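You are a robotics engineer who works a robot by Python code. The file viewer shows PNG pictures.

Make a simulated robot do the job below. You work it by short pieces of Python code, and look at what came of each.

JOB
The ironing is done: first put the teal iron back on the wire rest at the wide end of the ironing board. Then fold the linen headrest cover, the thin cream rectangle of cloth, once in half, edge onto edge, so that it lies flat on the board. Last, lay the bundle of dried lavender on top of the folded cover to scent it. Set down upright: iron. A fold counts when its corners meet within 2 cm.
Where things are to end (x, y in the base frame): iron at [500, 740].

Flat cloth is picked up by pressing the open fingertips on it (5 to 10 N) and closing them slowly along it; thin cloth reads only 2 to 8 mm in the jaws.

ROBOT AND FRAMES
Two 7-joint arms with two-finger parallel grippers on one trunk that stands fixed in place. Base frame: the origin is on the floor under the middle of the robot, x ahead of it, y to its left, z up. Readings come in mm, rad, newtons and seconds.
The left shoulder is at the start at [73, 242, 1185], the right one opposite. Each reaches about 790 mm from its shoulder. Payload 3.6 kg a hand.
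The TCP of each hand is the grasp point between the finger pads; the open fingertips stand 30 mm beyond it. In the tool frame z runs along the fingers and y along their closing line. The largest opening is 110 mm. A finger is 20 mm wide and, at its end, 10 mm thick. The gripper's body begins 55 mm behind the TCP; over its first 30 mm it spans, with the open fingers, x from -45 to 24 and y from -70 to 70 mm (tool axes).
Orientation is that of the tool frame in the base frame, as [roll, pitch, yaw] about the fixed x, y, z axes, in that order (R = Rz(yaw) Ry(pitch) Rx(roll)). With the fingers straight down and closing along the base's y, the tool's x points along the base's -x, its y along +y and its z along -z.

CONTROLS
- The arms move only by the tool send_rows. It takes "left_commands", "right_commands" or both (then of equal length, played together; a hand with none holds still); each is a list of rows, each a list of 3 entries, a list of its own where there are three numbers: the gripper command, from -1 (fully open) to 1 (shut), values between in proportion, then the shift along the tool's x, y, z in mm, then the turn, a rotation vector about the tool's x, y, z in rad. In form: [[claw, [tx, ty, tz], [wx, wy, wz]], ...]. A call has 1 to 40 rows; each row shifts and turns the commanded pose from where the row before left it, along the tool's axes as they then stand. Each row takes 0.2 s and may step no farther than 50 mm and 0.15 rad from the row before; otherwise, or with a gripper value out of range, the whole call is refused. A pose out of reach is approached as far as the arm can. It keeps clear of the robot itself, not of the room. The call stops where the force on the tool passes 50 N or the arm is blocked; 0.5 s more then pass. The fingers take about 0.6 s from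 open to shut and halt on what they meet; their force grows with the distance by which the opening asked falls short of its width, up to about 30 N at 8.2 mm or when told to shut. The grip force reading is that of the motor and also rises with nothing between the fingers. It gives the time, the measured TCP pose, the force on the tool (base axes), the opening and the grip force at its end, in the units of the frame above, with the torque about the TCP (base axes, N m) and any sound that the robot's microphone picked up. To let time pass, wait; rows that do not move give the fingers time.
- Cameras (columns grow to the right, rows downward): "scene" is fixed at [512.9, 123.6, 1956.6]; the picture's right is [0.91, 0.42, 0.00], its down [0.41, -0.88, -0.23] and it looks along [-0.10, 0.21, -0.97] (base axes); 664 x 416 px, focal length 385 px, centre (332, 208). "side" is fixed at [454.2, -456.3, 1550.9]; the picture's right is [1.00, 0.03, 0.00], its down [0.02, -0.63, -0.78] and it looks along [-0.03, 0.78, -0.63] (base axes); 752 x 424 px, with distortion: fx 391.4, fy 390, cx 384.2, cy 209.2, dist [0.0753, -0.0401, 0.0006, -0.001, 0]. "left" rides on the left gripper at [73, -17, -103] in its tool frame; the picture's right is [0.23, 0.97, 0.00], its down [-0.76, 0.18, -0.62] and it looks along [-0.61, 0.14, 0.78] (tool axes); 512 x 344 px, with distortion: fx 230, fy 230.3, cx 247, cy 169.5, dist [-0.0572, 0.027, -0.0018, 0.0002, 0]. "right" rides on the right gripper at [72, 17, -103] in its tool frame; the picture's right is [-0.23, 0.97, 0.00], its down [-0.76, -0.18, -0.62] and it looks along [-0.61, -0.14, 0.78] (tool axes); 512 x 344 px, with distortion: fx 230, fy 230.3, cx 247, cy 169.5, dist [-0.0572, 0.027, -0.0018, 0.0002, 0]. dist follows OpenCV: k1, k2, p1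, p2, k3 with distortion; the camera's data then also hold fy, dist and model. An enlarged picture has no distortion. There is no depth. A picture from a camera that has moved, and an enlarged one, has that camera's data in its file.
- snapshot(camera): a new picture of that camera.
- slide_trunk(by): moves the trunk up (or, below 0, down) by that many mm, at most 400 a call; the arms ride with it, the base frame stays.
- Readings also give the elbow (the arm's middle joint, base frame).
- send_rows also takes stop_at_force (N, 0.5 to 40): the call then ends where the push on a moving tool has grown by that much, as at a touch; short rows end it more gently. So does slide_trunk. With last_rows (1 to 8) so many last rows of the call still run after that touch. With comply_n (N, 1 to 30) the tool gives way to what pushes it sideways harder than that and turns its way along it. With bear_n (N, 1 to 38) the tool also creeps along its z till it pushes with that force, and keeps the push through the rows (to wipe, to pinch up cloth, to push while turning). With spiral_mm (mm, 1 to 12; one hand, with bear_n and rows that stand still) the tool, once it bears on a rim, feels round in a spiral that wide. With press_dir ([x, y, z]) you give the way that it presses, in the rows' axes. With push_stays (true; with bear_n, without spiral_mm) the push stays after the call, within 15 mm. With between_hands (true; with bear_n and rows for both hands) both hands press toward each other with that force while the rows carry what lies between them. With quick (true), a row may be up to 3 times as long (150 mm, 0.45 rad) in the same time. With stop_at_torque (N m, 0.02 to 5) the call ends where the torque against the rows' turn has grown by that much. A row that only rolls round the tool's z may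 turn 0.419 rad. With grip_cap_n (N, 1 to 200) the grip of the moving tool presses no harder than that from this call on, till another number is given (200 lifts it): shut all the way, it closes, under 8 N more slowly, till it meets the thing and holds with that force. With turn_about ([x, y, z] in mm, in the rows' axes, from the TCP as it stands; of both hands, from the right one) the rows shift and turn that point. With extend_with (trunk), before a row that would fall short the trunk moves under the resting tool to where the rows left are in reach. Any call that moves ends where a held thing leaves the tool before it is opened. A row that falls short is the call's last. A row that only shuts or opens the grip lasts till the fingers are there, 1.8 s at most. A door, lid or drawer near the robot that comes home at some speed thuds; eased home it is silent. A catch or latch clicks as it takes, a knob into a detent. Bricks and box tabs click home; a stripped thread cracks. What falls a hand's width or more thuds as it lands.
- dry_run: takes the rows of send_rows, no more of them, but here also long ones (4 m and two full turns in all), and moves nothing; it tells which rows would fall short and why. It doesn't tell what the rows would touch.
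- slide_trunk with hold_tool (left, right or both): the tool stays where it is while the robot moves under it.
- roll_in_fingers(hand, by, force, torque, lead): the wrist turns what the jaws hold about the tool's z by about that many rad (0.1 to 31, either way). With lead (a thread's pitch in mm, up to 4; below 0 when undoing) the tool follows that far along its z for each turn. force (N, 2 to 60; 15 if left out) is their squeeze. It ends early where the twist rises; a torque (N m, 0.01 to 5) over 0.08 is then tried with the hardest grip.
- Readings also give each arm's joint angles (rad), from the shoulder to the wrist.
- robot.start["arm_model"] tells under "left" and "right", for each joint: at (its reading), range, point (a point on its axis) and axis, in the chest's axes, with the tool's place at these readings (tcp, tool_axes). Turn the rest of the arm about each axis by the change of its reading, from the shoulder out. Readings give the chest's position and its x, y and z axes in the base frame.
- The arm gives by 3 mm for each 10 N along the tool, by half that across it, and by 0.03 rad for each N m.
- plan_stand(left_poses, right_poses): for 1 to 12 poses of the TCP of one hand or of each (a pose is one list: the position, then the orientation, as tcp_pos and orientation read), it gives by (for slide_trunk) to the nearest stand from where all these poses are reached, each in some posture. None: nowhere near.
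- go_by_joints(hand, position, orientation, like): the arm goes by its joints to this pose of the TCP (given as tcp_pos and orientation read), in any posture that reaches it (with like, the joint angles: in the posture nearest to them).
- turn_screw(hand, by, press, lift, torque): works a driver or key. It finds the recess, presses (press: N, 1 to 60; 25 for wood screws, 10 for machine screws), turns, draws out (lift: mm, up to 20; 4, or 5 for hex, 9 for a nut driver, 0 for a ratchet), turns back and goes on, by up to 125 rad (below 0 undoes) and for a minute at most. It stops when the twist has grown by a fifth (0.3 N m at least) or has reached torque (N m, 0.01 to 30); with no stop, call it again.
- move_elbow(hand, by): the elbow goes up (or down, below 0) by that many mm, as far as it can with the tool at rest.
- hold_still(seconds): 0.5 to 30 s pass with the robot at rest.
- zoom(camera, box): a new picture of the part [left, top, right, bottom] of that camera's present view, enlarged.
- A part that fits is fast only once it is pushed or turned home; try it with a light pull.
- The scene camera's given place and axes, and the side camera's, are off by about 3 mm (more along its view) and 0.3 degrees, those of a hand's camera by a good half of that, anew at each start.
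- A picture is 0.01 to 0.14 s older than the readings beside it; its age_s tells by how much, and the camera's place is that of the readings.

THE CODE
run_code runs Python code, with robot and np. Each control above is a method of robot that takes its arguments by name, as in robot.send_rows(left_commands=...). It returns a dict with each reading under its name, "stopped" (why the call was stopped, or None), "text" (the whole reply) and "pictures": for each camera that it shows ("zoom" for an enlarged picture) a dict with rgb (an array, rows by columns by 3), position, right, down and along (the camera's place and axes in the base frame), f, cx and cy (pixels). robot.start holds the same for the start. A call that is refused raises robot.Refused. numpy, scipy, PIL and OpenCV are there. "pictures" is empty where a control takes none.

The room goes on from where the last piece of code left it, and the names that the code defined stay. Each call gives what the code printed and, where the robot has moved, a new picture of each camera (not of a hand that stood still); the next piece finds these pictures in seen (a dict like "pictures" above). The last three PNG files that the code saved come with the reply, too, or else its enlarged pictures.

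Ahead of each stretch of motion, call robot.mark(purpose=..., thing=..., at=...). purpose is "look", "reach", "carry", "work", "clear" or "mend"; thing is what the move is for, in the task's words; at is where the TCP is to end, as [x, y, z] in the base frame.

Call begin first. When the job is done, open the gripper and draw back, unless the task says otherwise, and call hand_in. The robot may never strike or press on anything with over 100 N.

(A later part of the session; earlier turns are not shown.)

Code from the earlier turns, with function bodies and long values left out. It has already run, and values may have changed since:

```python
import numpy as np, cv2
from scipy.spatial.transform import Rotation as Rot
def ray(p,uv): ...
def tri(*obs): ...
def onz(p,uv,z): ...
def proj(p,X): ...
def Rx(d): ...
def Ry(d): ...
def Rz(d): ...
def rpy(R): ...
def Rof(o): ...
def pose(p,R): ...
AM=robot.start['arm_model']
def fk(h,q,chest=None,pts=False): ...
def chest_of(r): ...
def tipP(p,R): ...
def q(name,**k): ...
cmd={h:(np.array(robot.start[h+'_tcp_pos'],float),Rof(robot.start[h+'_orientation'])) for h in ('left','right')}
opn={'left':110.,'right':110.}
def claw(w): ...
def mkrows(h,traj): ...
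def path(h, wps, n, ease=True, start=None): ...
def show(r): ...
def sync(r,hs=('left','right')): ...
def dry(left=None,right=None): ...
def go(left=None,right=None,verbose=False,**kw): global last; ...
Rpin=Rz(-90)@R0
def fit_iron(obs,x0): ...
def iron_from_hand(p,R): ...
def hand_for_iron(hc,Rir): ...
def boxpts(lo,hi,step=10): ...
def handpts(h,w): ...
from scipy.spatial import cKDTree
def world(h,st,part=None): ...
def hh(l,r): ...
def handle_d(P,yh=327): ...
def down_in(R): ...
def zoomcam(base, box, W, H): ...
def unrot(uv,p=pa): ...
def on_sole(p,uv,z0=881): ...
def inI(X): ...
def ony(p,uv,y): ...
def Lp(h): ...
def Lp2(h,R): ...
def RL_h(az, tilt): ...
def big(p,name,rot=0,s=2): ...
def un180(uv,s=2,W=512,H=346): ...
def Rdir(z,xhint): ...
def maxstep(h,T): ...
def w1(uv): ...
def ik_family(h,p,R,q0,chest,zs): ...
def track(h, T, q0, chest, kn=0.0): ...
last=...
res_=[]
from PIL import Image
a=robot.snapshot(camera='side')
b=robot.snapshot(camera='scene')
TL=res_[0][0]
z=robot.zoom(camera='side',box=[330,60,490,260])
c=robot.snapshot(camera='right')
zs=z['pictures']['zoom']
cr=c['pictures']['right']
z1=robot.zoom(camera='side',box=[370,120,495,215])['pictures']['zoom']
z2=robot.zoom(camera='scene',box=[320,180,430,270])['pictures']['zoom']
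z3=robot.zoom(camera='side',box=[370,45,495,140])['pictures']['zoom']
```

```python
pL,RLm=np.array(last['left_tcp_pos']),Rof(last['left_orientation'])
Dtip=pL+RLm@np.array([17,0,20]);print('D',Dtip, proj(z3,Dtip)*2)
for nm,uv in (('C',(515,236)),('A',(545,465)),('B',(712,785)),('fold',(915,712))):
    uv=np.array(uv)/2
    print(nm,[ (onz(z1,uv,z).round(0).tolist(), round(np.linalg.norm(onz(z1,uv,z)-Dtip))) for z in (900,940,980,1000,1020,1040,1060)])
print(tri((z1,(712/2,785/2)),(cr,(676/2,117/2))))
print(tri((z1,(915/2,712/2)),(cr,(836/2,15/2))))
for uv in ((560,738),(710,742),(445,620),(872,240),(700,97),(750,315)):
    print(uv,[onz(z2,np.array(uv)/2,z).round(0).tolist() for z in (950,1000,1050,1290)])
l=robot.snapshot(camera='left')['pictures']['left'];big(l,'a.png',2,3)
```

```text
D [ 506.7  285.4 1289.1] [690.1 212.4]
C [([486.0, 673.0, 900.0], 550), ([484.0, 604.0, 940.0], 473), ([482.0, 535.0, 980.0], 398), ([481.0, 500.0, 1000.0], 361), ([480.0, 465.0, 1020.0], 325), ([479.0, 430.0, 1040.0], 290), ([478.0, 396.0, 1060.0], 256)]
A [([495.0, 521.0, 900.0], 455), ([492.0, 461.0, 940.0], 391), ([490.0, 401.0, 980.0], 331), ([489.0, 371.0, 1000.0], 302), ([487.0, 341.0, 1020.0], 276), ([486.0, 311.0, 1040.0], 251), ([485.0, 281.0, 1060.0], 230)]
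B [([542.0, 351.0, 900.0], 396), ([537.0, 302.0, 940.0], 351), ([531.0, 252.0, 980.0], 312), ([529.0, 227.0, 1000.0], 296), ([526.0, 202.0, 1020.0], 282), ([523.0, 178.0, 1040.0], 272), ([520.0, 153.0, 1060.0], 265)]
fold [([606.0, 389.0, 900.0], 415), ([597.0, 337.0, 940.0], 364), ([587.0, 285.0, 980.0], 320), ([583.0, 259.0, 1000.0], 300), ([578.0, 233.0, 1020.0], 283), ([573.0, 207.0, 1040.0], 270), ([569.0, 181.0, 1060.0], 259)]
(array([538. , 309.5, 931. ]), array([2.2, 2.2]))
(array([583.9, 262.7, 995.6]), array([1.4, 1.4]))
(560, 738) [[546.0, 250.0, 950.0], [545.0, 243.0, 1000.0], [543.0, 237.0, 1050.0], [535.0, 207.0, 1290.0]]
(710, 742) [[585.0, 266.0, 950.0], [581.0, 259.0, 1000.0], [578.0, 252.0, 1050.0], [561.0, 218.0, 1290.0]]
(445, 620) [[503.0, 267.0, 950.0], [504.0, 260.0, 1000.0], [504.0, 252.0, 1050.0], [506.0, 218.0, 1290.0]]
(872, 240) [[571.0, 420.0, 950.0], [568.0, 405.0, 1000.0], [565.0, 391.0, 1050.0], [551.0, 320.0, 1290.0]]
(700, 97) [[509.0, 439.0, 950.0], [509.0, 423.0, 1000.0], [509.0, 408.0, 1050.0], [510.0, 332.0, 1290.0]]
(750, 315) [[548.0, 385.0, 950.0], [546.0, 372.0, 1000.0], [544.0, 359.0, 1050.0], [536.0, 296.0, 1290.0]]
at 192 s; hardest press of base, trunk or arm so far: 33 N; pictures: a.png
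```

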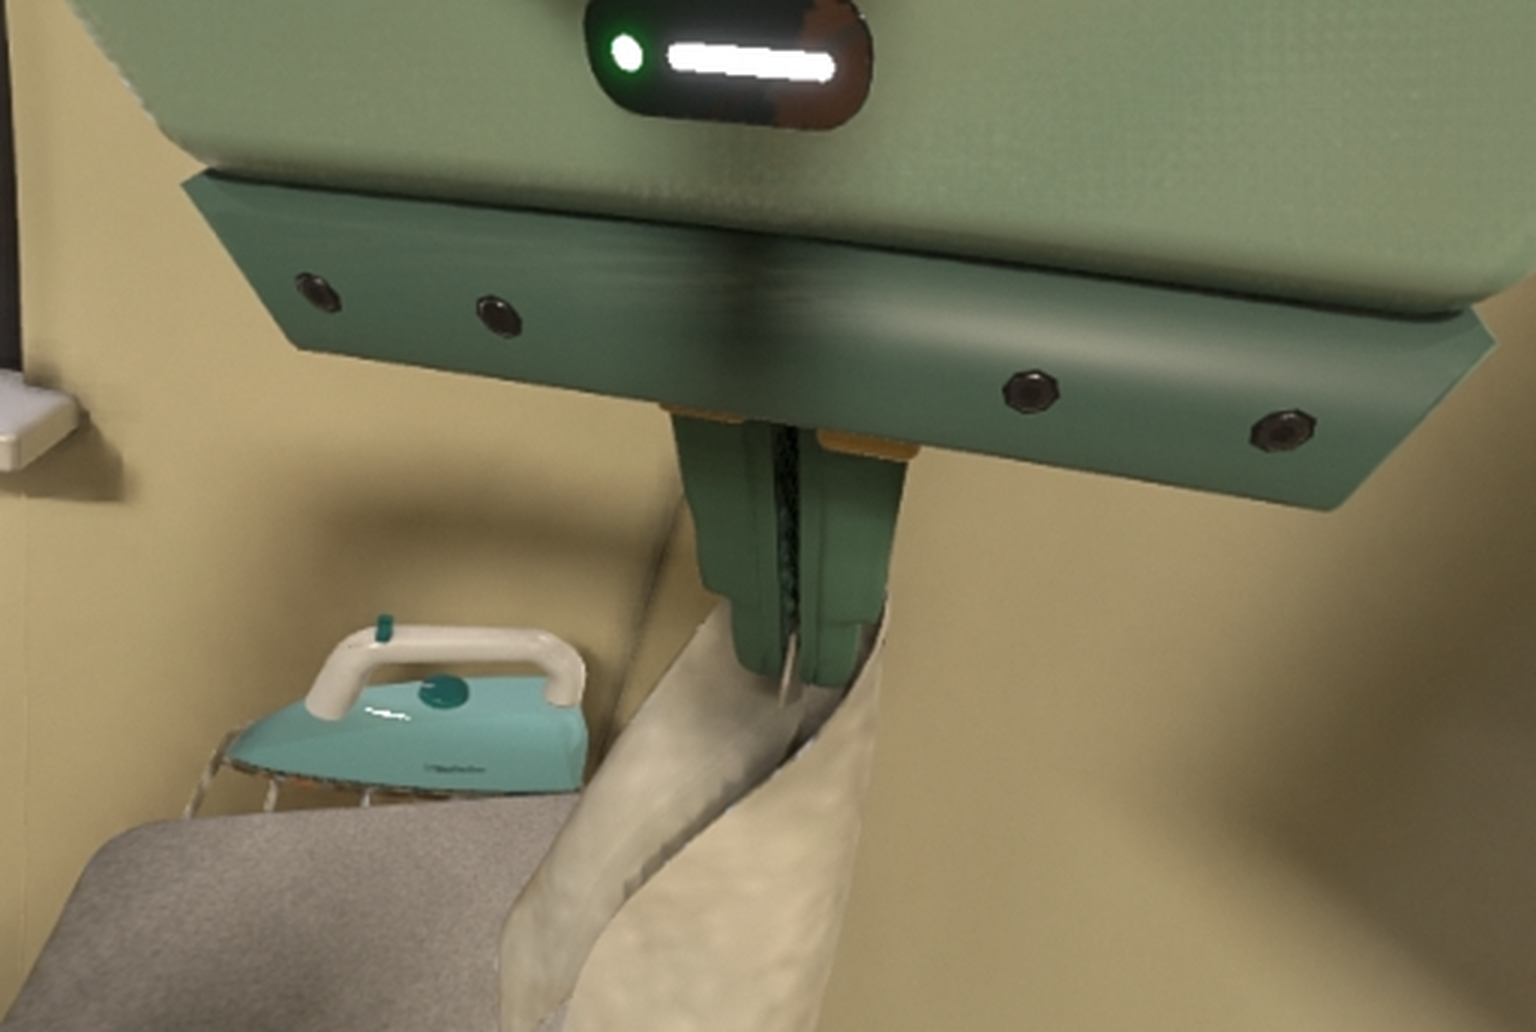

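```python
print(np.round(np.array(AM['left']['range']),2).tolist(), np.round(np.array(AM['right']['range']),2).tolist())
pL0,RL0=cmd['left']
for th in (30,45,60,75,90):
  for xy in ((560,240),(600,260),(520,200)):
    T=path('left',[(np.array([xy[0],xy[1],1295.]),Rz(th)@RL0,0)],24)
    k=robot.dry_run(left_commands=mkrows('left',T))
    print(th,xy,k['text'][:230].replace('\n',' '))
```

```text
[[-1.15, 2.97], [-0.4, 2.57], [-2.57, 2.57], [0.03, 2.51], [-2.86, 2.86], [-2.86, 2.86], [-3.0, 3.0]] [[-1.15, 2.97], [-0.4, 2.57], [-2.57, 2.57], [0.03, 2.51], [-2.86, 2.86], [-2.86, 2.86], [-3.0, 3.0]]
30 (560, 240) left hand would fall short: row 9, 10, 11, 12, 13, 14, 15, 16, 17, 18, 19 (row 9: joint 2, 5, 6, 7 at its end (1 is at the shoulder); short by 4.0 mm and 0.035 rad; another posture of the arm reaches the last pose; with extend_wit
30 (600, 260) left hand would fall short: row 9, 10, 11, 12, 13, 14, 15, 16, 17, 18, 19, 20, 21, 23 (row 9: joint 2, 6, 7 at its end (1 is at the shoulder); short by 5.0 mm and 0.017 rad; another posture of the arm reaches the last pose; with e
30 (520, 200) left hand would fall short: row 8, 9, 10, 11, 12, 13, 14, 15, 16, 17, 18, 19, 20, 23 (row 8: joint 2, 5, 7 at its end (1 is at the shoulder); short by 3.0 mm and 0.017 rad; another posture of the arm reaches the last pose; with ex
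45 (560, 240) left hand would fall short: row 8, 9, 10, 11, 12, 13, 14, 15, 16, 17, 18, 19, 24 (row 8: joint 2, 5, 6, 7 at its end (1 is at the shoulder); short by 4.0 mm and 0.035 rad; another posture of the arm reaches the last pose; with ext
45 (600, 260) left hand would fall short: row 7, 8, 9, 10, 11, 12, 13, 14, 15, 16, 17, 18, 19, 20, 21, 24 (row 7: joint 2, 5, 6, 7 at its end (1 is at the shoulder); short by 3.0 mm and 0.017 rad; another posture of the arm reaches the last pos
45 (520, 200) left hand would fall short: row 7, 8, 9, 10, 11, 12, 13, 14, 15, 16, 17, 18, 19, 20, 24 (row 7: joint 2, 5, 7 at its end (1 is at the shoulder); short by 4.0 mm and 0.035 rad; another posture of the arm reaches the last pose; with
60 (560, 240) left hand would fall short: row 7, 8, 9, 10, 11, 12, 13, 14, 15, 16, 17, 18, 19, 24 (row 7: joint 2, 5, 6, 7 at its end (1 is at the shoulder); short by 3.0 mm and 0.035 rad; another posture of the arm reaches the last pose; with 
60 (600, 260) left hand would fall short: row 7, 8, 9, 10, 11, 12, 13, 14, 15, 16, 17, 18, 19, 20, 21 (row 7: joint 2, 5, 6, 7 at its end (1 is at the shoulder); short by 4.0 mm and 0.052 rad; the last pose is in reach with the trunk moved by 1
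60 (520, 200) left hand would fall short: row 7, 8, 9, 10, 11, 12, 13, 14, 15, 16, 17, 18, 19, 20, 21, 24 (row 7: joint 2, 5, 7 at its end (1 is at the shoulder); short by 4.0 mm and 0.035 rad; the last pose is in reach with the trunk moved by 
75 (560, 240) left hand would fall short: row 6, 7, 8, 9, 10, 11, 12, 13, 14, 15, 16, 17, 18, 19, 20 (row 6: joint 2, 5, 6, 7 at its end (1 is at the shoulder); short by 4.0 mm and 0.052 rad; the last pose is in reach with the trunk moved by 10
75 (600, 260) left hand would fall short: row 6, 7, 8, 9, 10, 11, 12, 13, 14, 15, 16, 17, 18, 19, 20, 21 (row 6: joint 2, 5, 6, 7 at its end (1 is at the shoulder); short by 6.0 mm and 0.07 rad; no clear posture reaches the last pose from here;
75 (520, 200) left hand would fall short: row 6, 7, 8, 9, 10, 11, 12, 13, 14, 15, 16, 17, 18, 19, 20 (row 6: joint 2, 5, 7 at its end (1 is at the shoulder); short by 5.0 mm and 0.052 rad; the last pose is in reach with the trunk moved by 200.0
90 (560, 240) left hand would fall short: row 6, 7, 8, 9, 10, 11, 12, 13, 14, 15, 16, 17, 18, 19, 20 (row 6: joint 2, 5, 7 at its end (1 is at the shoulder); short by 4.0 mm and 0.052 rad; no clear posture reaches the last pose from here; with 
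90 (600, 260) left hand would fall short: row 6, 7, 8, 9, 10, 11, 12, 13, 14, 15, 16, 17, 18, 19, 20, 21, 22 (row 6: joint 2, 5, 6, 7 at its end (1 is at the shoulder); short by 5.0 mm and 0.052 rad; no clear posture reaches the last pose from 
90 (520, 200) left hand would fall short: row 5, 6, 7, 8, 9, 10, 11, 12, 13, 14, 15, 16, 17, 18, 19, 20, 21 (row 5: joint 2, 5, 7 at its end (1 is at the shoulder); short by 3.0 mm and 0.035 rad; the last pose is in reach with the trunk moved b
at 192 s; hardest press of base, trunk or arm so far: 33 N; pictures: scene, side
```

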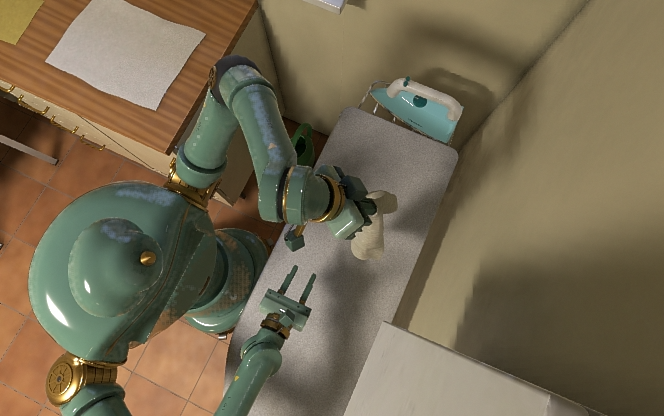

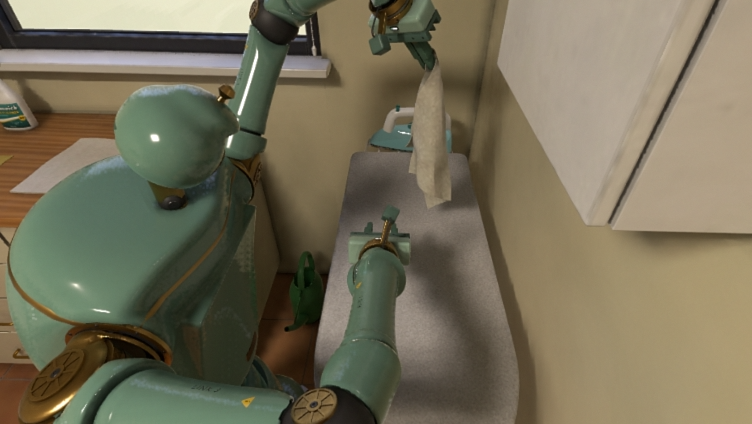

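```python
import scipy.sparse as sp, scipy.sparse.linalg as spl, scipy.linalg as sla, time
class Cloth:
    # quasi-static thin sheet; u along the long edge D->A, v along the short edge D->C (mm)
    def __init__(s,Lu=320.,Lv=260.,nu=21,nv=17,Lg=30.):
        s.nu,s.nv=nu,nv
        U,V=np.meshgrid(np.linspace(0,Lu,nu),np.linspace(0,Lv,nv),indexing='ij');s.uv=np.c_[U.ravel(),V.ravel()]
        idx=np.arange(nu*nv).reshape(nu,nv);s.idx=idx;T=[]
        for i in range(nu-1):
            for j in range(nv-1):
                a,b,c,d=idx[i,j],idx[i+1,j],idx[i+1,j+1],idx[i,j+1]
                T+= [(a,b,c),(a,c,d)] if (i+j)%2==0 else [(a,b,d),(b,c,d)]
        s.T=T=np.array(T);n=s.n=nu*nv
        E={}
        for t in T:
            for k in range(3):
                e=tuple(sorted((t[k],t[(k+1)%3])));E.setdefault(e,[]).append(t[(k+2)%3])
        s.E=np.array(list(E));s.L0=np.linalg.norm(s.uv[s.E[:,0]]-s.uv[s.E[:,1]],axis=1)
        ar=Lu*Lv/len(T);s.m=np.bincount(T.ravel(),minlength=n)*ar/3
        rows=[];cols=[];vals=[];k=0
        def cot(a,b):return (a@b)/abs(a[0]*b[1]-a[1]*b[0])
        for (i,j),o in E.items():
            if len(o)<2:continue
            x0,x1,x2,x3=s.uv[[i,j,o[0],o[1]]]
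            c01=cot(x1-x0,x2-x0);c02=cot(x1-x0,x3-x0);c03=cot(x0-x1,x2-x1);c04=cot(x0-x1,x3-x1)
            K=np.array([c03+c04,c01+c02,-c01-c03,-c02-c04])*np.sqrt(1/(2*ar))
            rows+=[k]*4;cols+=[i,j,o[0],o[1]];vals+=list(K);k+=1
        K=sp.csr_matrix((vals,(rows,cols)),shape=(k,n));s.Q=(K.T@K).tocsr();s.Lg=Lg
        m=len(s.E);s.D=sp.csr_matrix((np.r_[np.ones(m),-np.ones(m)],(np.r_[np.arange(m),np.arange(m)],np.r_[s.E[:,0],s.E[:,1]])),shape=(m,n));s.Dt=s.D.T.tocsr()
        s.ks=2.0e4
        s.C=dict(D=idx[0,0],A=idx[-1,0],B=idx[-1,-1],C=idx[0,-1])
    def solve(s,X,pins,targets,it=300,floor=None,spheres=None,damp=0.0,selfc=True,stick=None):
        X0=X.copy();Bq=s.Lg**3;n=s.n
        w=np.zeros(n);w[pins]=2e5;tg=np.zeros((n,3));tg[pins]=targets
        prs=None
        if selfc:
            prs=cKDTree(X).query_pairs(30,output_type='ndarray')
            prs=prs[np.linalg.norm(s.uv[prs[:,0]]-s.uv[prs[:,1]],axis=1)>40]
        Hm=(Bq*s.Q+0.03*s.ks*(s.Dt@s.D)+sp.diags(w+s.m*(0.01+damp)+(stick if stick is not None else 0))).toarray()
        Li=sla.solve_triangular(np.linalg.cholesky(Hm),np.eye(n),lower=True)
        def f(y):
            X=X0+Li.T@y.reshape(n,3)
            d=s.D@X;l=np.linalg.norm(d,axis=1);e=l-s.L0
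            QX=s.Q@X;dx=X-tg;dd=X-X0
            En=0.5*s.ks*e@e+0.5*Bq*np.sum(X*QX)+s.m@X[:,2]+0.5*np.sum(w[:,None]*dx*dx)+0.5*damp*np.sum(s.m[:,None]*dd*dd)
            G=s.Dt@(d*(s.ks*e/l)[:,None])+Bq*QX+w[:,None]*dx+damp*s.m[:,None]*dd;G[:,2]+=s.m
            if stick is not None:
                En+=0.5*np.sum(stick[:,None]*dd[:,:2]**2);G[:,:2]+=stick[:,None]*dd[:,:2]
            if floor is not None:
                p=np.minimum(X[:,2]-floor,0);En+=0.5*500*p@p;G[:,2]+=500*p
            if prs is not None and len(prs):
                d=X[prs[:,0]]-X[prs[:,1]];l=np.linalg.norm(d,axis=1);p=np.minimum(l-15,0);k=p<0
                if k.any():
                    En+=0.5*150*p@p;g=d[k]*(150*p[k]/l[k])[:,None];np.add.at(G,prs[k,0],g);np.add.at(G,prs[k,1],-g)
            if spheres is not None:
                for c,r_,mask in spheres:
                    d=X-c;l=np.linalg.norm(d,axis=1);p=np.minimum(l-r_,0)*mask;En+=0.5*1000*p@p;G+=d*(1000*p/l)[:,None]
            return En,(Li@G).ravel()
        from scipy.optimize import minimize
        o=minimize(f,np.zeros(3*n),jac=True,method='L-BFGS-B',options=dict(maxiter=it,maxfun=2*it,ftol=1e-14,gtol=1e-3,maxcor=12))
        return X0+Li.T@o.x.reshape(n,3)
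cl=Cloth()
eu=np.array([-0.91,0,-0.42]);eu/=np.linalg.norm(eu);ev=np.array([-0.42,0,0.91]);ev/=np.linalg.norm(ev)
flatL=np.array([17,0,20.])+cl.uv[:,:1]*eu+cl.uv[:,1:]*ev
pinsL=[cl.idx[0,0],cl.idx[1,0],cl.idx[2,0],cl.idx[1,1],cl.idx[0,1]]
def fing(p,R,pins):
    mask=np.ones(cl.n);mask[cl.idx[:3,:2].ravel()]=0;mask[pins]=0
    return [(p+R@np.array([0,0,z]),14,mask) for z in (18,5,-8,-22,-36)]
t0=time.time()
X=pL0+flatL@RL0.T
for k in range(12):
    X=cl.solve(X,pinsL,(pL0+flatL@RL0.T)[pinsL],it=200,damp=0.02 if k<8 else 0.002,spheres=fing(pL0,RL0,pinsL))
print(time.time()-t0,{k:X[i].round(0) for k,i in cl.C.items()})
try:
    import matplotlib;print('mpl ok')
except Exception as e:print(e)
```

```text
4.670581817626953 {'D': array([ 508.,  284., 1288.]), 'A': array([ 404.,  383., 1062.]), 'B': array([578., 295., 926.]), 'C': array([ 439.,  317., 1066.])}
No module named 'matplotlib'
at 192 s; hardest press of base, trunk or arm so far: 33 N; pictures: none, as the robot has not moved
```

```python
def projm(p,X):
    q=X-p['position'];z=q@p['along'];return np.c_[p['cx']+p['f']*(q@p['right'])/z,p['cy']+p['f']*(q@p['down'])/z],z
def ortho(look,up,c,s,W,H):
    a=np.array(look,float);a/=np.linalg.norm(a);r=np.cross(a,up);r/=np.linalg.norm(r);d=np.cross(a,r)
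    return dict(position=np.array(c)-a*1e4,right=r,down=d,along=a,f=s*1e4,cx=W/2,cy=H/2,rgb=np.full((H,W,3),90,np.uint8))
def rend(p,X,bg=True,extra=None):
    im=np.ascontiguousarray(p['rgb'].copy())
    if not bg: im[:]=90
    uv,z=projm(p,X);N=np.cross(X[cl.T[:,1]]-X[cl.T[:,0]],X[cl.T[:,2]]-X[cl.T[:,0]]);N/=np.linalg.norm(N,axis=1)[:,None]
    sh=N@p['along']
    lu=set(cl.idx[:,0]);lv=set(cl.idx[0,:])
    for t in np.argsort(-z[cl.T].mean(1)):
        k=0.45+0.55*abs(sh[t]);col=(int(240*k),int(225*k),int(180*k)) if sh[t]>0 else (int(180*k),int(210*k),int(240*k))
        cv2.fillConvexPoly(im,(uv[cl.T[t]]*16).astype(np.int32),col,cv2.LINE_AA,4)
        for st,c in ((lu,(255,0,0)),(lv,(0,200,0))):
            e=[i for i in cl.T[t] if i in st]
            if len(e)==2:cv2.line(im,tuple(uv[e[0]].astype(int).tolist()),tuple(uv[e[1]].astype(int).tolist()),c,2)
    for k,i in cl.C.items():cv2.putText(im,k,tuple(uv[i].astype(int).tolist()),0,0.6,(255,255,0),2)
    return im
def views(X,c=None,s=0.9):
    c=X.mean(0) if c is None else c
    return np.vstack([rend(ortho((0,1,0),(0,0,1),c,s,260,400),X),rend(ortho((1,0,0),(0,0,1),c,s,260,400),X),rend(ortho((0,0,-1),(0,1,0),c,s,260,260),X)])
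ims=[];Xs={}
for Lg in (20,25,30,36):
    cl.Lg=Lg;X=pL0+flatL@RL0.T
    for k in range(16):
        X=cl.solve(X,pinsL,(pL0+flatL@RL0.T)[pinsL],it=200,damp=0.02 if k<8 else 0.001,spheres=fing(pL0,RL0,pinsL))
    Xs[Lg]=X;print(Lg,{k:X[i].round(0).tolist() for k,i in cl.C.items()})
    ims.append(views(X))
Image.fromarray(np.hstack(ims)).save('a.png')
Image.fromarray(np.hstack([zs['rgb'][:,300:540]]+[rend(zs,Xs[L],False)[:,300:540] for L in Xs])).save('b.png')
```

```text
20 {'D': [508.0, 284.0, 1288.0], 'A': [429.0, 359.0, 1044.0], 'B': [568.0, 254.0, 927.0], 'C': [436.0, 286.0, 1065.0]}
25 {'D': [508.0, 284.0, 1288.0], 'A': [611.0, 303.0, 1045.0], 'B': [450.0, 318.0, 926.0], 'C': [496.0, 214.0, 1069.0]}
30 {'D': [508.0, 284.0, 1288.0], 'A': [383.0, 310.0, 1058.0], 'B': [576.0, 323.0, 926.0], 'C': [435.0, 272.0, 1071.0]}
36 {'D': [508.0, 284.0, 1288.0], 'A': [373.0, 359.0, 1070.0], 'B': [571.0, 322.0, 925.0], 'C': [437.0, 220.0, 1082.0]}
at 192 s; hardest press of base, trunk or arm so far: 33 N; pictures: a.png, b.png
```

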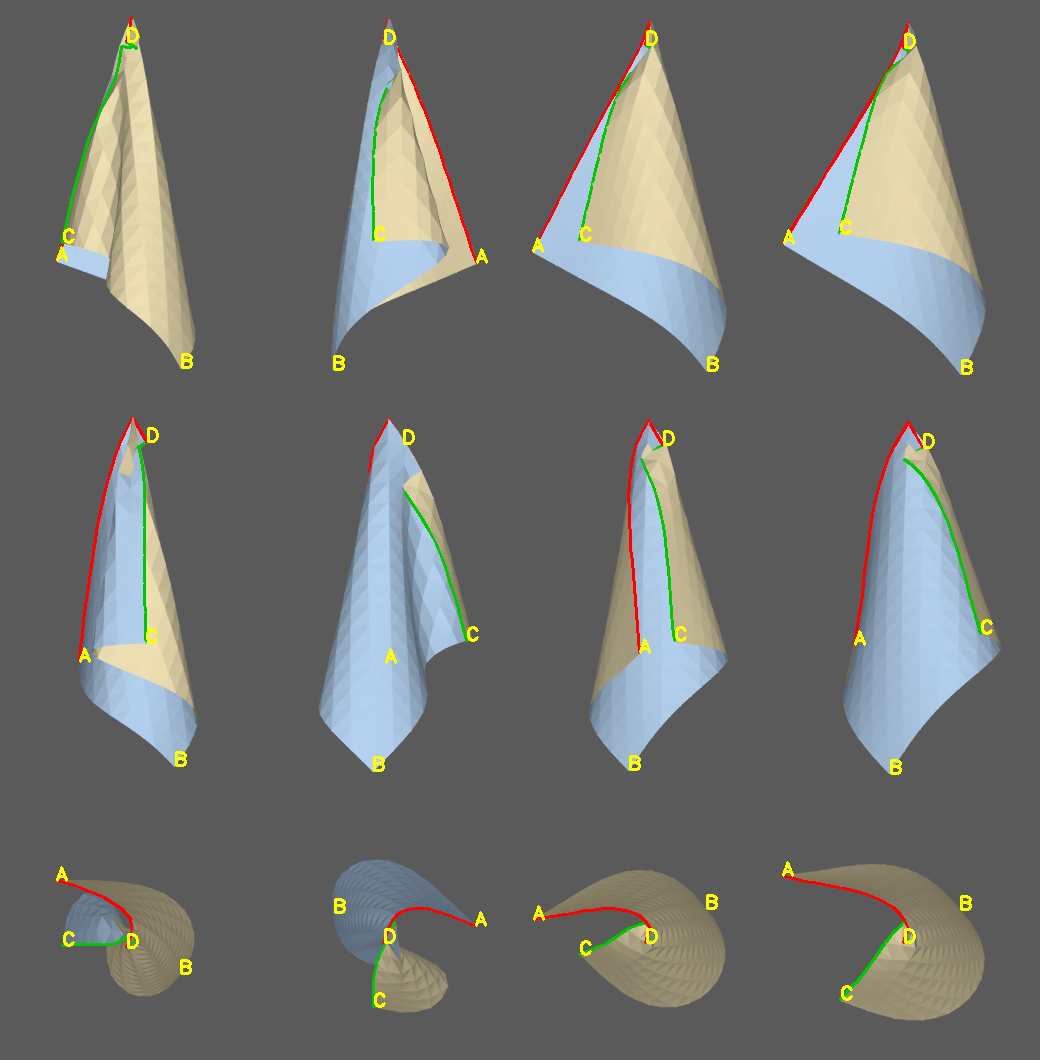

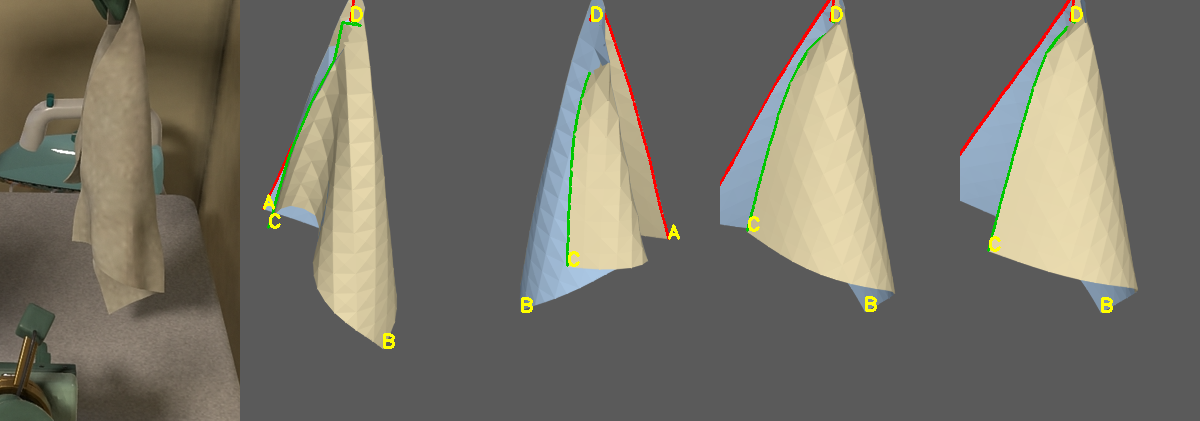

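```python
z4=robot.zoom(camera='scene',box=[348,184,408,224])['pictures']['zoom']
z5=robot.zoom(camera='left',box=[190,0,370,170])['pictures']['zoom']
big(z4,'a.png');big(z5,'b.png',2,3)
for uv in ((640,182),(685,270),(650,335),(755,120),(700,97),(600,140)):
    print(uv,[onz(z2,np.array(uv)/2,z).round(0).tolist() for z in (1060,1150,1250,1290,1320)])
```

```text
(640, 182) [[504.0, 377.0, 1060.0], [505.0, 351.0, 1150.0], [506.0, 323.0, 1250.0], [506.0, 312.0, 1290.0], [507.0, 303.0, 1320.0]]
(685, 270) [[524.0, 360.0, 1060.0], [523.0, 336.0, 1150.0], [522.0, 310.0, 1250.0], [521.0, 299.0, 1290.0], [521.0, 291.0, 1320.0]]
(650, 335) [[522.0, 340.0, 1060.0], [521.0, 319.0, 1150.0], [520.0, 294.0, 1250.0], [520.0, 285.0, 1290.0], [520.0, 278.0, 1320.0]]
(755, 120) [[525.0, 405.0, 1060.0], [524.0, 377.0, 1150.0], [522.0, 345.0, 1250.0], [522.0, 333.0, 1290.0], [521.0, 323.0, 1320.0]]
(700, 97) [[509.0, 404.0, 1060.0], [510.0, 376.0, 1150.0], [510.0, 345.0, 1250.0], [510.0, 332.0, 1290.0], [510.0, 323.0, 1320.0]]
(600, 140) [[490.0, 383.0, 1060.0], [492.0, 357.0, 1150.0], [495.0, 328.0, 1250.0], [496.0, 316.0, 1290.0], [497.0, 308.0, 1320.0]]
at 192 s; hardest press of base, trunk or arm so far: 33 N; pictures: a.png, b.png
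```

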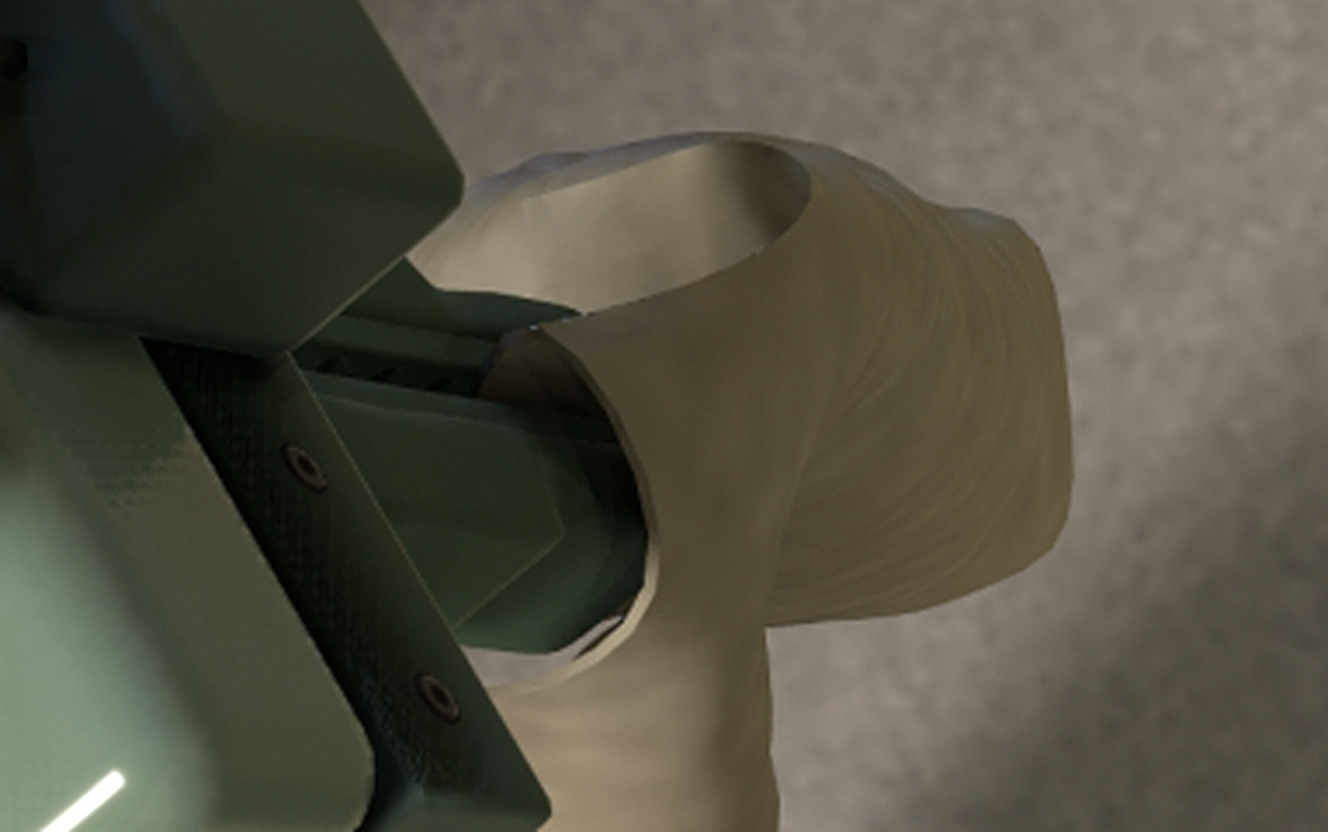

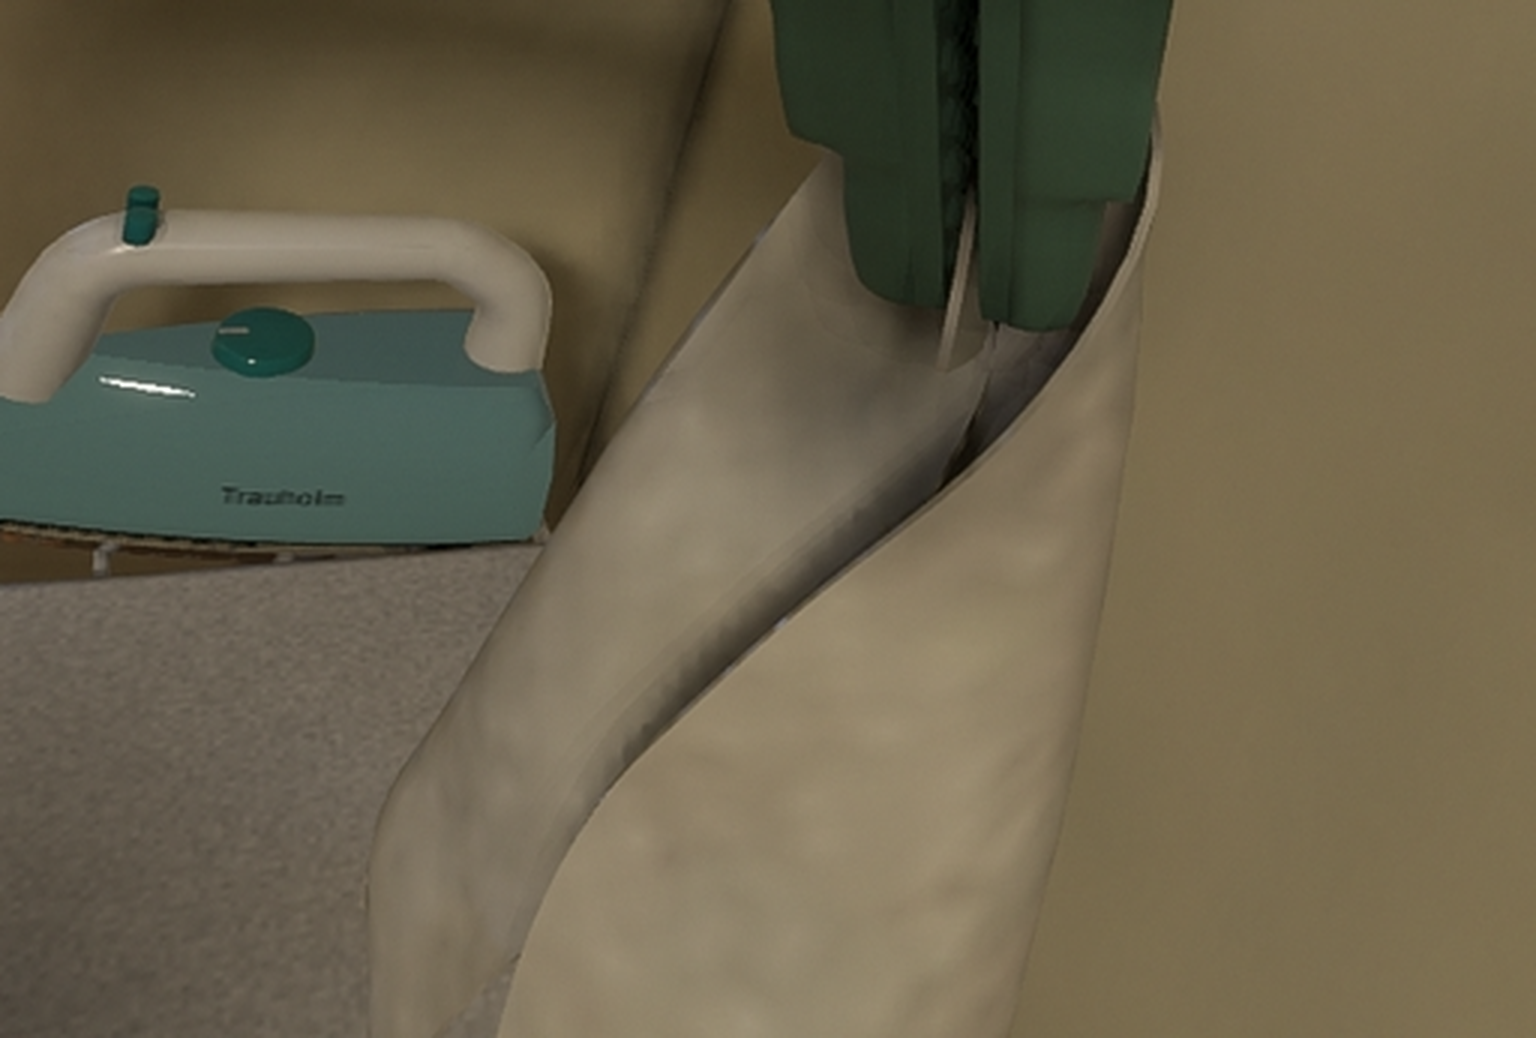

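```python
def settle(X,p,R,n=6,damp=0.002,it=150):
    tg=(p+flatL@R.T)[pinsL]
    for k in range(n): X=cl.solve(X,pinsL,tg,it=it,damp=damp,spheres=fing(p,R,pinsL))
    return X
def facing(X,c):
    i=cl.idx
    d=X[i[-1,0]]-X[i[-1,2]] if c=='A' else X[i[0,-1]]-X[i[2,-1]]
    return round(float(np.degrees(np.arctan2(d[1],d[0])))%360)
cl.Lg=18
ims=[];inits=[]
# start flopped to either side: rotate the flat sheet about the vertical and about its own bisector first
for a,b in ((-60,0),(-100,40),(60,0),(-60,-60)):
    Dp=pL0+RL0@np.array([0,0,20.])
    X=pL0+flatL@RL0.T
    wgt=np.clip((np.linalg.norm(cl.uv,axis=1)-30)/40,0,1)
    bis=RL0@(eu+ev)/np.sqrt(2)
    X=np.array([Dp+Rz(a*w)@Rot.from_rotvec(bis*np.radians(b*w)).as_matrix()@(x-Dp) for x,w in zip(X,wgt)])
    X=settle(X,pL0,RL0,8,0.02);X=settle(X,pL0,RL0,8,0.001)
    inits.append(X);print(a,b,{k:X[i].round(0).tolist() for k,i in cl.C.items()},facing(X,'A'),facing(X,'C'));ims.append(views(X))
Image.fromarray(np.hstack(ims)).save('a.png')
Image.fromarray(np.hstack([zs['rgb'][:,300:540]]+[rend(zs,X,False)[:,300:540] for X in inits])).save('b.png')
```

```text
-60 0 {'D': [508.0, 284.0, 1288.0], 'A': [594.0, 380.0, 1046.0], 'B': [536.0, 237.0, 926.0], 'C': [533.0, 384.0, 1067.0]} 2 38
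-100 40 {'D': [508.0, 284.0, 1288.0], 'A': [419.0, 332.0, 1043.0], 'B': [572.0, 304.0, 925.0], 'C': [481.0, 232.0, 1067.0]} 125 282
60 0 {'D': [508.0, 284.0, 1288.0], 'A': [564.0, 402.0, 1046.0], 'B': [535.0, 239.0, 927.0], 'C': [532.0, 329.0, 1055.0]} 43 334
-60 -60 {'D': [508.0, 284.0, 1288.0], 'A': [432.0, 315.0, 1041.0], 'B': [564.0, 280.0, 924.0], 'C': [512.0, 336.0, 1054.0]} 214 14
at 192 s; hardest press of base, trunk or arm so far: 33 N; pictures: a.png, b.png
```

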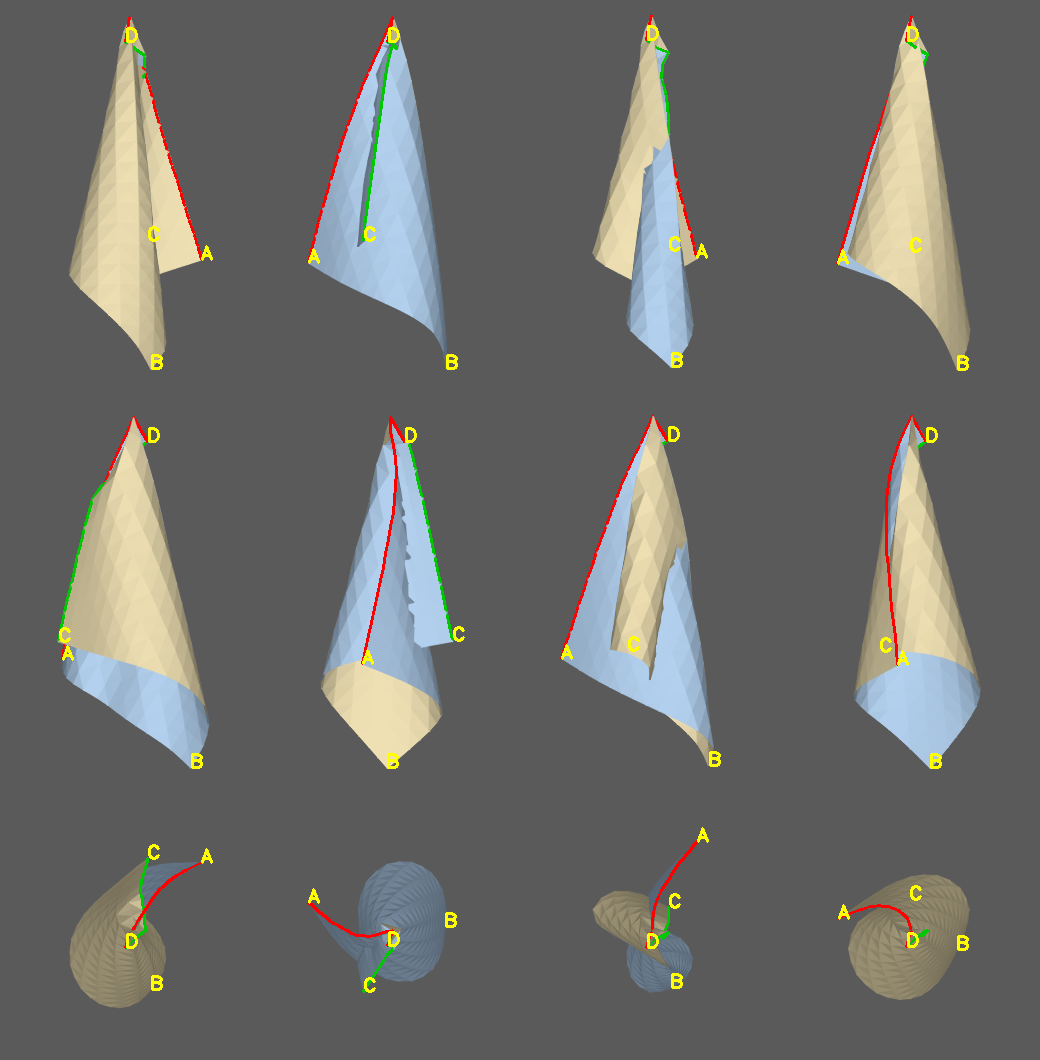

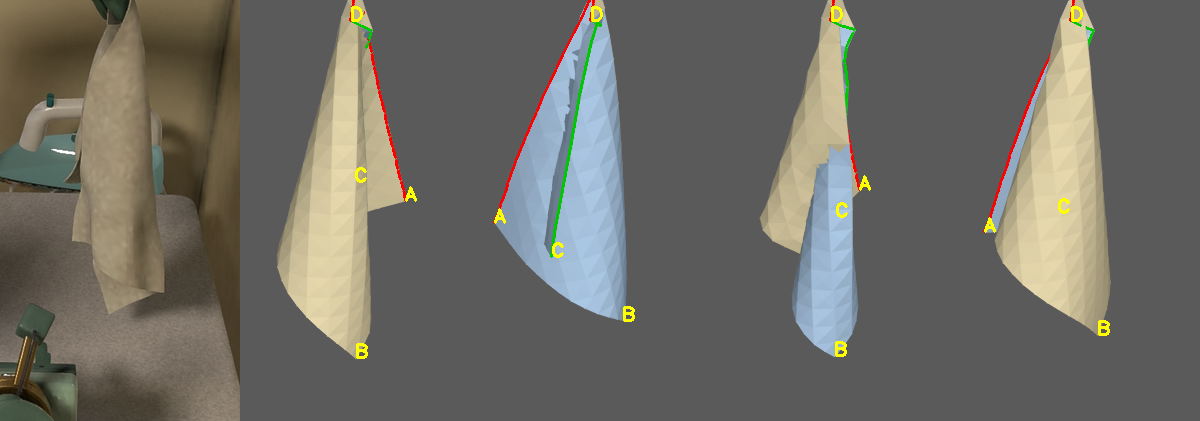

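```python
def RR_h(az,tilt): # right hand, camera on top, fingers toward azimuth az (0=+x), tilt from straight down
    return Rz(az-90)@Rx(tilt)@Rpin
print(RR_h(15,70).round(2))
ch=chest_of(last);qR=np.array(last['right_joint angles']);qL=np.array(last['left_joint angles'])
for sh in ((80,-60,-20),(90,-70,-25),(70,-70,-20)):
  for az,tl in ((15,68),(25,68),(30,62)):
    sh=np.array(sh,float)
    TL=path('left',[(pL0+sh,RL0,0)],20)
    Aest=np.array([487,320,1035.])+sh
    Rg=RR_h(az,tl);pre=tipP(Aest+[0,0,35]-55*np.array([np.cos(np.radians(az)),np.sin(np.radians(az)),0]),Rg)
    TR=path('right',[(pre,Rg,30)],20)
    k=robot.dry_run(left_commands=mkrows('left',TL),right_commands=mkrows('right',TR))
    E=track('right',TR,qR,ch,0.7)
    print(sh,az,tl,pre.round(0),maxstep('right',TR),k['text'][:300].replace('\n',' '),E[-1][0].round(0),E[-1][1].round(1))
```

```text
[[ 0.3  0.3  0.9]
 [ 0.1 -1.   0.2]
 [ 0.9  0.  -0.3]]
[ 80. -60. -20.] 15 68 [ 487.  239. 1061.] (np.float64(9.0), np.float64(0.089)) left hand would fall short: row 9, 10, 11, 12, 13, 14, 15, 16, 17 (row 9: joint 2 at its end (1 is at the shoulder); short by 4.0 mm and 0.0 rad; another posture of the arm reaches the last pose; with extend_with the robot looks for a place from which the rows are in reach) right hand would fall sho [ 360.  -93. 1198.] [ 2.3 -0.4 -1.7  1.5 -2.9  1.7  1.3]
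[ 80. -60. -20.] 25 68 [ 492.  225. 1061.] (np.float64(8.4), np.float64(0.078)) left hand would fall short: row 9, 10, 11, 12, 13, 14, 15, 16, 17 (row 9: joint 2 at its end (1 is at the shoulder); short by 4.0 mm and 0.0 rad; another posture of the arm reaches the last pose; with extend_with the robot looks for a place from which the rows are in reach) right hand would fall sho [ 349. -117. 1242.] [ 2.4 -0.3 -1.9  1.6 -2.7  1.4  1.5]
[ 80. -60. -20.] 30 62 [ 496.  219. 1064.] (np.float64(8.4), np.float64(0.072)) left hand would fall short: row 9, 10, 11, 12, 13, 14, 15, 16, 17 (row 9: joint 2 at its end (1 is at the shoulder); short by 4.0 mm and 0.0 rad; another posture of the arm reaches the last pose; with extend_with the robot looks for a place from which the rows are in reach) [ 383. -148. 1203.] [ 2.2 -0.2 -1.7  1.6 -2.7  1.4  1.2]
[ 90. -70. -25.] 15 68 [ 497.  229. 1056.] (np.float64(8.7), np.float64(0.089)) left hand would fall short: row 9, 10, 11, 12, 13, 14, 15, 16, 17, 18 (row 9: joint 2 at its end (1 is at the shoulder); short by 6.0 mm and 0.0 rad; another posture of the arm reaches the last pose; with extend_with the robot looks for a place from which the rows are in reach) right hand would fall [ 356.  -94. 1208.] [ 2.3 -0.4 -1.8  1.5 -2.8  1.7  1.4]
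[ 90. -70. -25.] 25 68 [ 502.  215. 1056.] (np.float64(8.2), np.float64(0.078)) left hand would fall short: row 9, 10, 11, 12, 13, 14, 15, 16, 17, 18 (row 9: joint 2 at its end (1 is at the shoulder); short by 6.0 mm and 0.0 rad; another posture of the arm reaches the last pose; with extend_with the robot looks for a place from which the rows are in reach) right hand would fall [ 350. -123. 1246.] [ 2.4 -0.3 -1.9  1.7 -2.7  1.3  1.6]
[ 90. -70. -25.] 30 62 [ 506.  209. 1059.] (np.float64(8.2), np.float64(0.072)) left hand would fall short: row 9, 10, 11, 12, 13, 14, 15, 16, 17, 18 (row 9: joint 2 at its end (1 is at the shoulder); short by 6.0 mm and 0.0 rad; another posture of the arm reaches the last pose; with extend_with the robot looks for a place from which the rows are in reach) [ 389. -158. 1198.] [ 2.2 -0.2 -1.7  1.7 -2.7  1.4  1.2]
[ 70. -70. -20.] 15 68 [ 477.  229. 1061.] (np.float64(8.2), np.float64(0.089)) left hand would fall short: row 9, 10, 11, 12, 13, 14, 15, 16, 17 (row 9: joint 2 at its end (1 is at the shoulder); short by 5.0 mm and 0.0 rad; another posture of the arm reaches the last pose; with extend_with the robot looks for a place from which the rows are in reach) right hand would fall sho [ 357.  -93. 1205.] [ 2.3 -0.4 -1.7  1.5 -2.9  1.8  1.3]
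[ 70. -70. -20.] 25 68 [ 482.  215. 1061.] (np.float64(7.6), np.float64(0.078)) left hand would fall short: row 9, 10, 11, 12, 13, 14, 15, 16, 17 (row 9: joint 2 at its end (1 is at the shoulder); short by 5.0 mm and 0.0 rad; another posture of the arm reaches the last pose; with extend_with the robot looks for a place from which the rows are in reach) right hand would fall sho [ 345. -122. 1253.] [ 2.5 -0.3 -1.9  1.7 -2.7  1.4  1.6]
[ 70. -70. -20.] 30 62 [ 486.  209. 1064.] (np.float64(7.5), np.float64(0.072)) left hand would fall short: row 9, 10, 11, 12, 13, 14, 15, 16, 17 (row 9: joint 2 at its end (1 is at the shoulder); short by 5.0 mm and 0.0 rad; another posture of the arm reaches the last pose; with extend_with the robot looks for a place from which the rows are in reach) [ 384. -156. 1208.] [ 2.2 -0.2 -1.7  1.7 -2.7  1.4  1.2]
at 192 s; hardest press of base, trunk or arm so far: 33 N; pictures: scene, side
```

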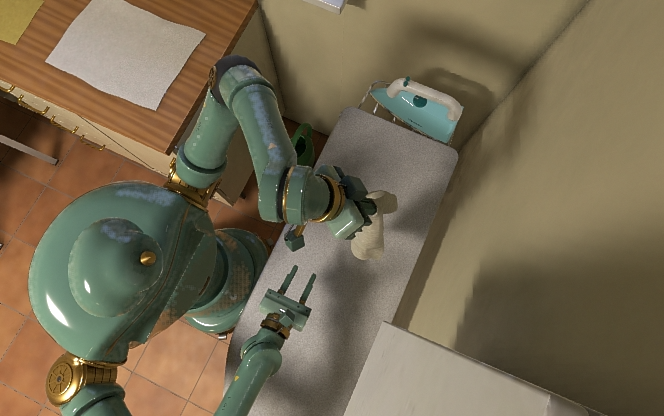

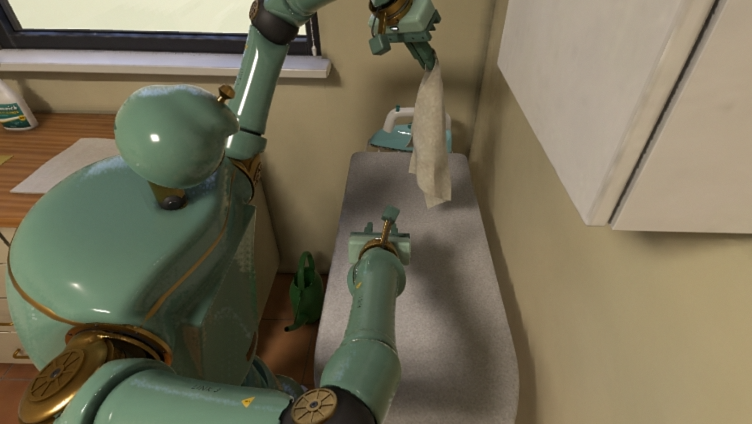

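```python
sh=np.array([80,-60,-22.])
Rg=RR_h(30,63);pre=np.array([494,214,1066.])
TL=path('left',[(pL0+sh,RL0,0)],20);TR=path('right',[(pre,Rg,32)],20)
dry(left=TL,right=TR);print(min(hh(a,b) for a,b in zip(TL,TR)))
robot.mark(purpose='reach',thing='linen headrest cover',at=[float(x) for x in pre])
r=go(left=TL,right=TR)
r=robot.hold_still(seconds=1.0);last=r
z6=robot.zoom(camera='side',box=[410,135,535,230])['pictures']['zoom']
cr2=robot.snapshot(camera='right')['pictures']['right']
big(z6,'a.png');big(cr2,'b.png',0,3)
```

```text
left hand would fall short: row 10, 11, 12, 13, 14, 15, 16, 17 (row 10: joint 2 at its end (1 is at the shoulder); short by 6.0 mm and 0.0 rad; another posture of the arm reaches the last pose; with extend_with the robot looks for a place from which the rows are in reach)
106.08626179331144
stopped: None t 194.0
left [537.7, 267.0, 1305.9] [-2.876, 0.608, -2.095] F [0.6, -0.2, -1.0] T [0.01, 0.04, 0.0] open 1.5 grip 29.7 elbow [296.7, 388.9, 1289.5] q [-0.501, 2.56, 1.597, 1.389, 2.669, -2.733, 2.782]
right [458.5, 165.6, 1035.7] [-3.1, -1.17, 1.074] F [0.4, -0.1, 0.3] T [0.03, 0.03, 0.02] open 35.6 grip 0.0 elbow [414.6, -280.2, 1133.5] q [1.979, 0.208, -1.641, 2.011, -2.728, 0.831, 1.04]
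chest [88.9, 0.0, 1092.5] [[0.9692, 0.0, -0.2464], [0.0, 1.0, 0.0], [0.2464, 0.0, 0.9692]] [-204.0, 559.0]
at 196 s; hardest press of base, trunk or arm so far: 33 N; pictures: scene, right, left, side, a.png, b.png
```

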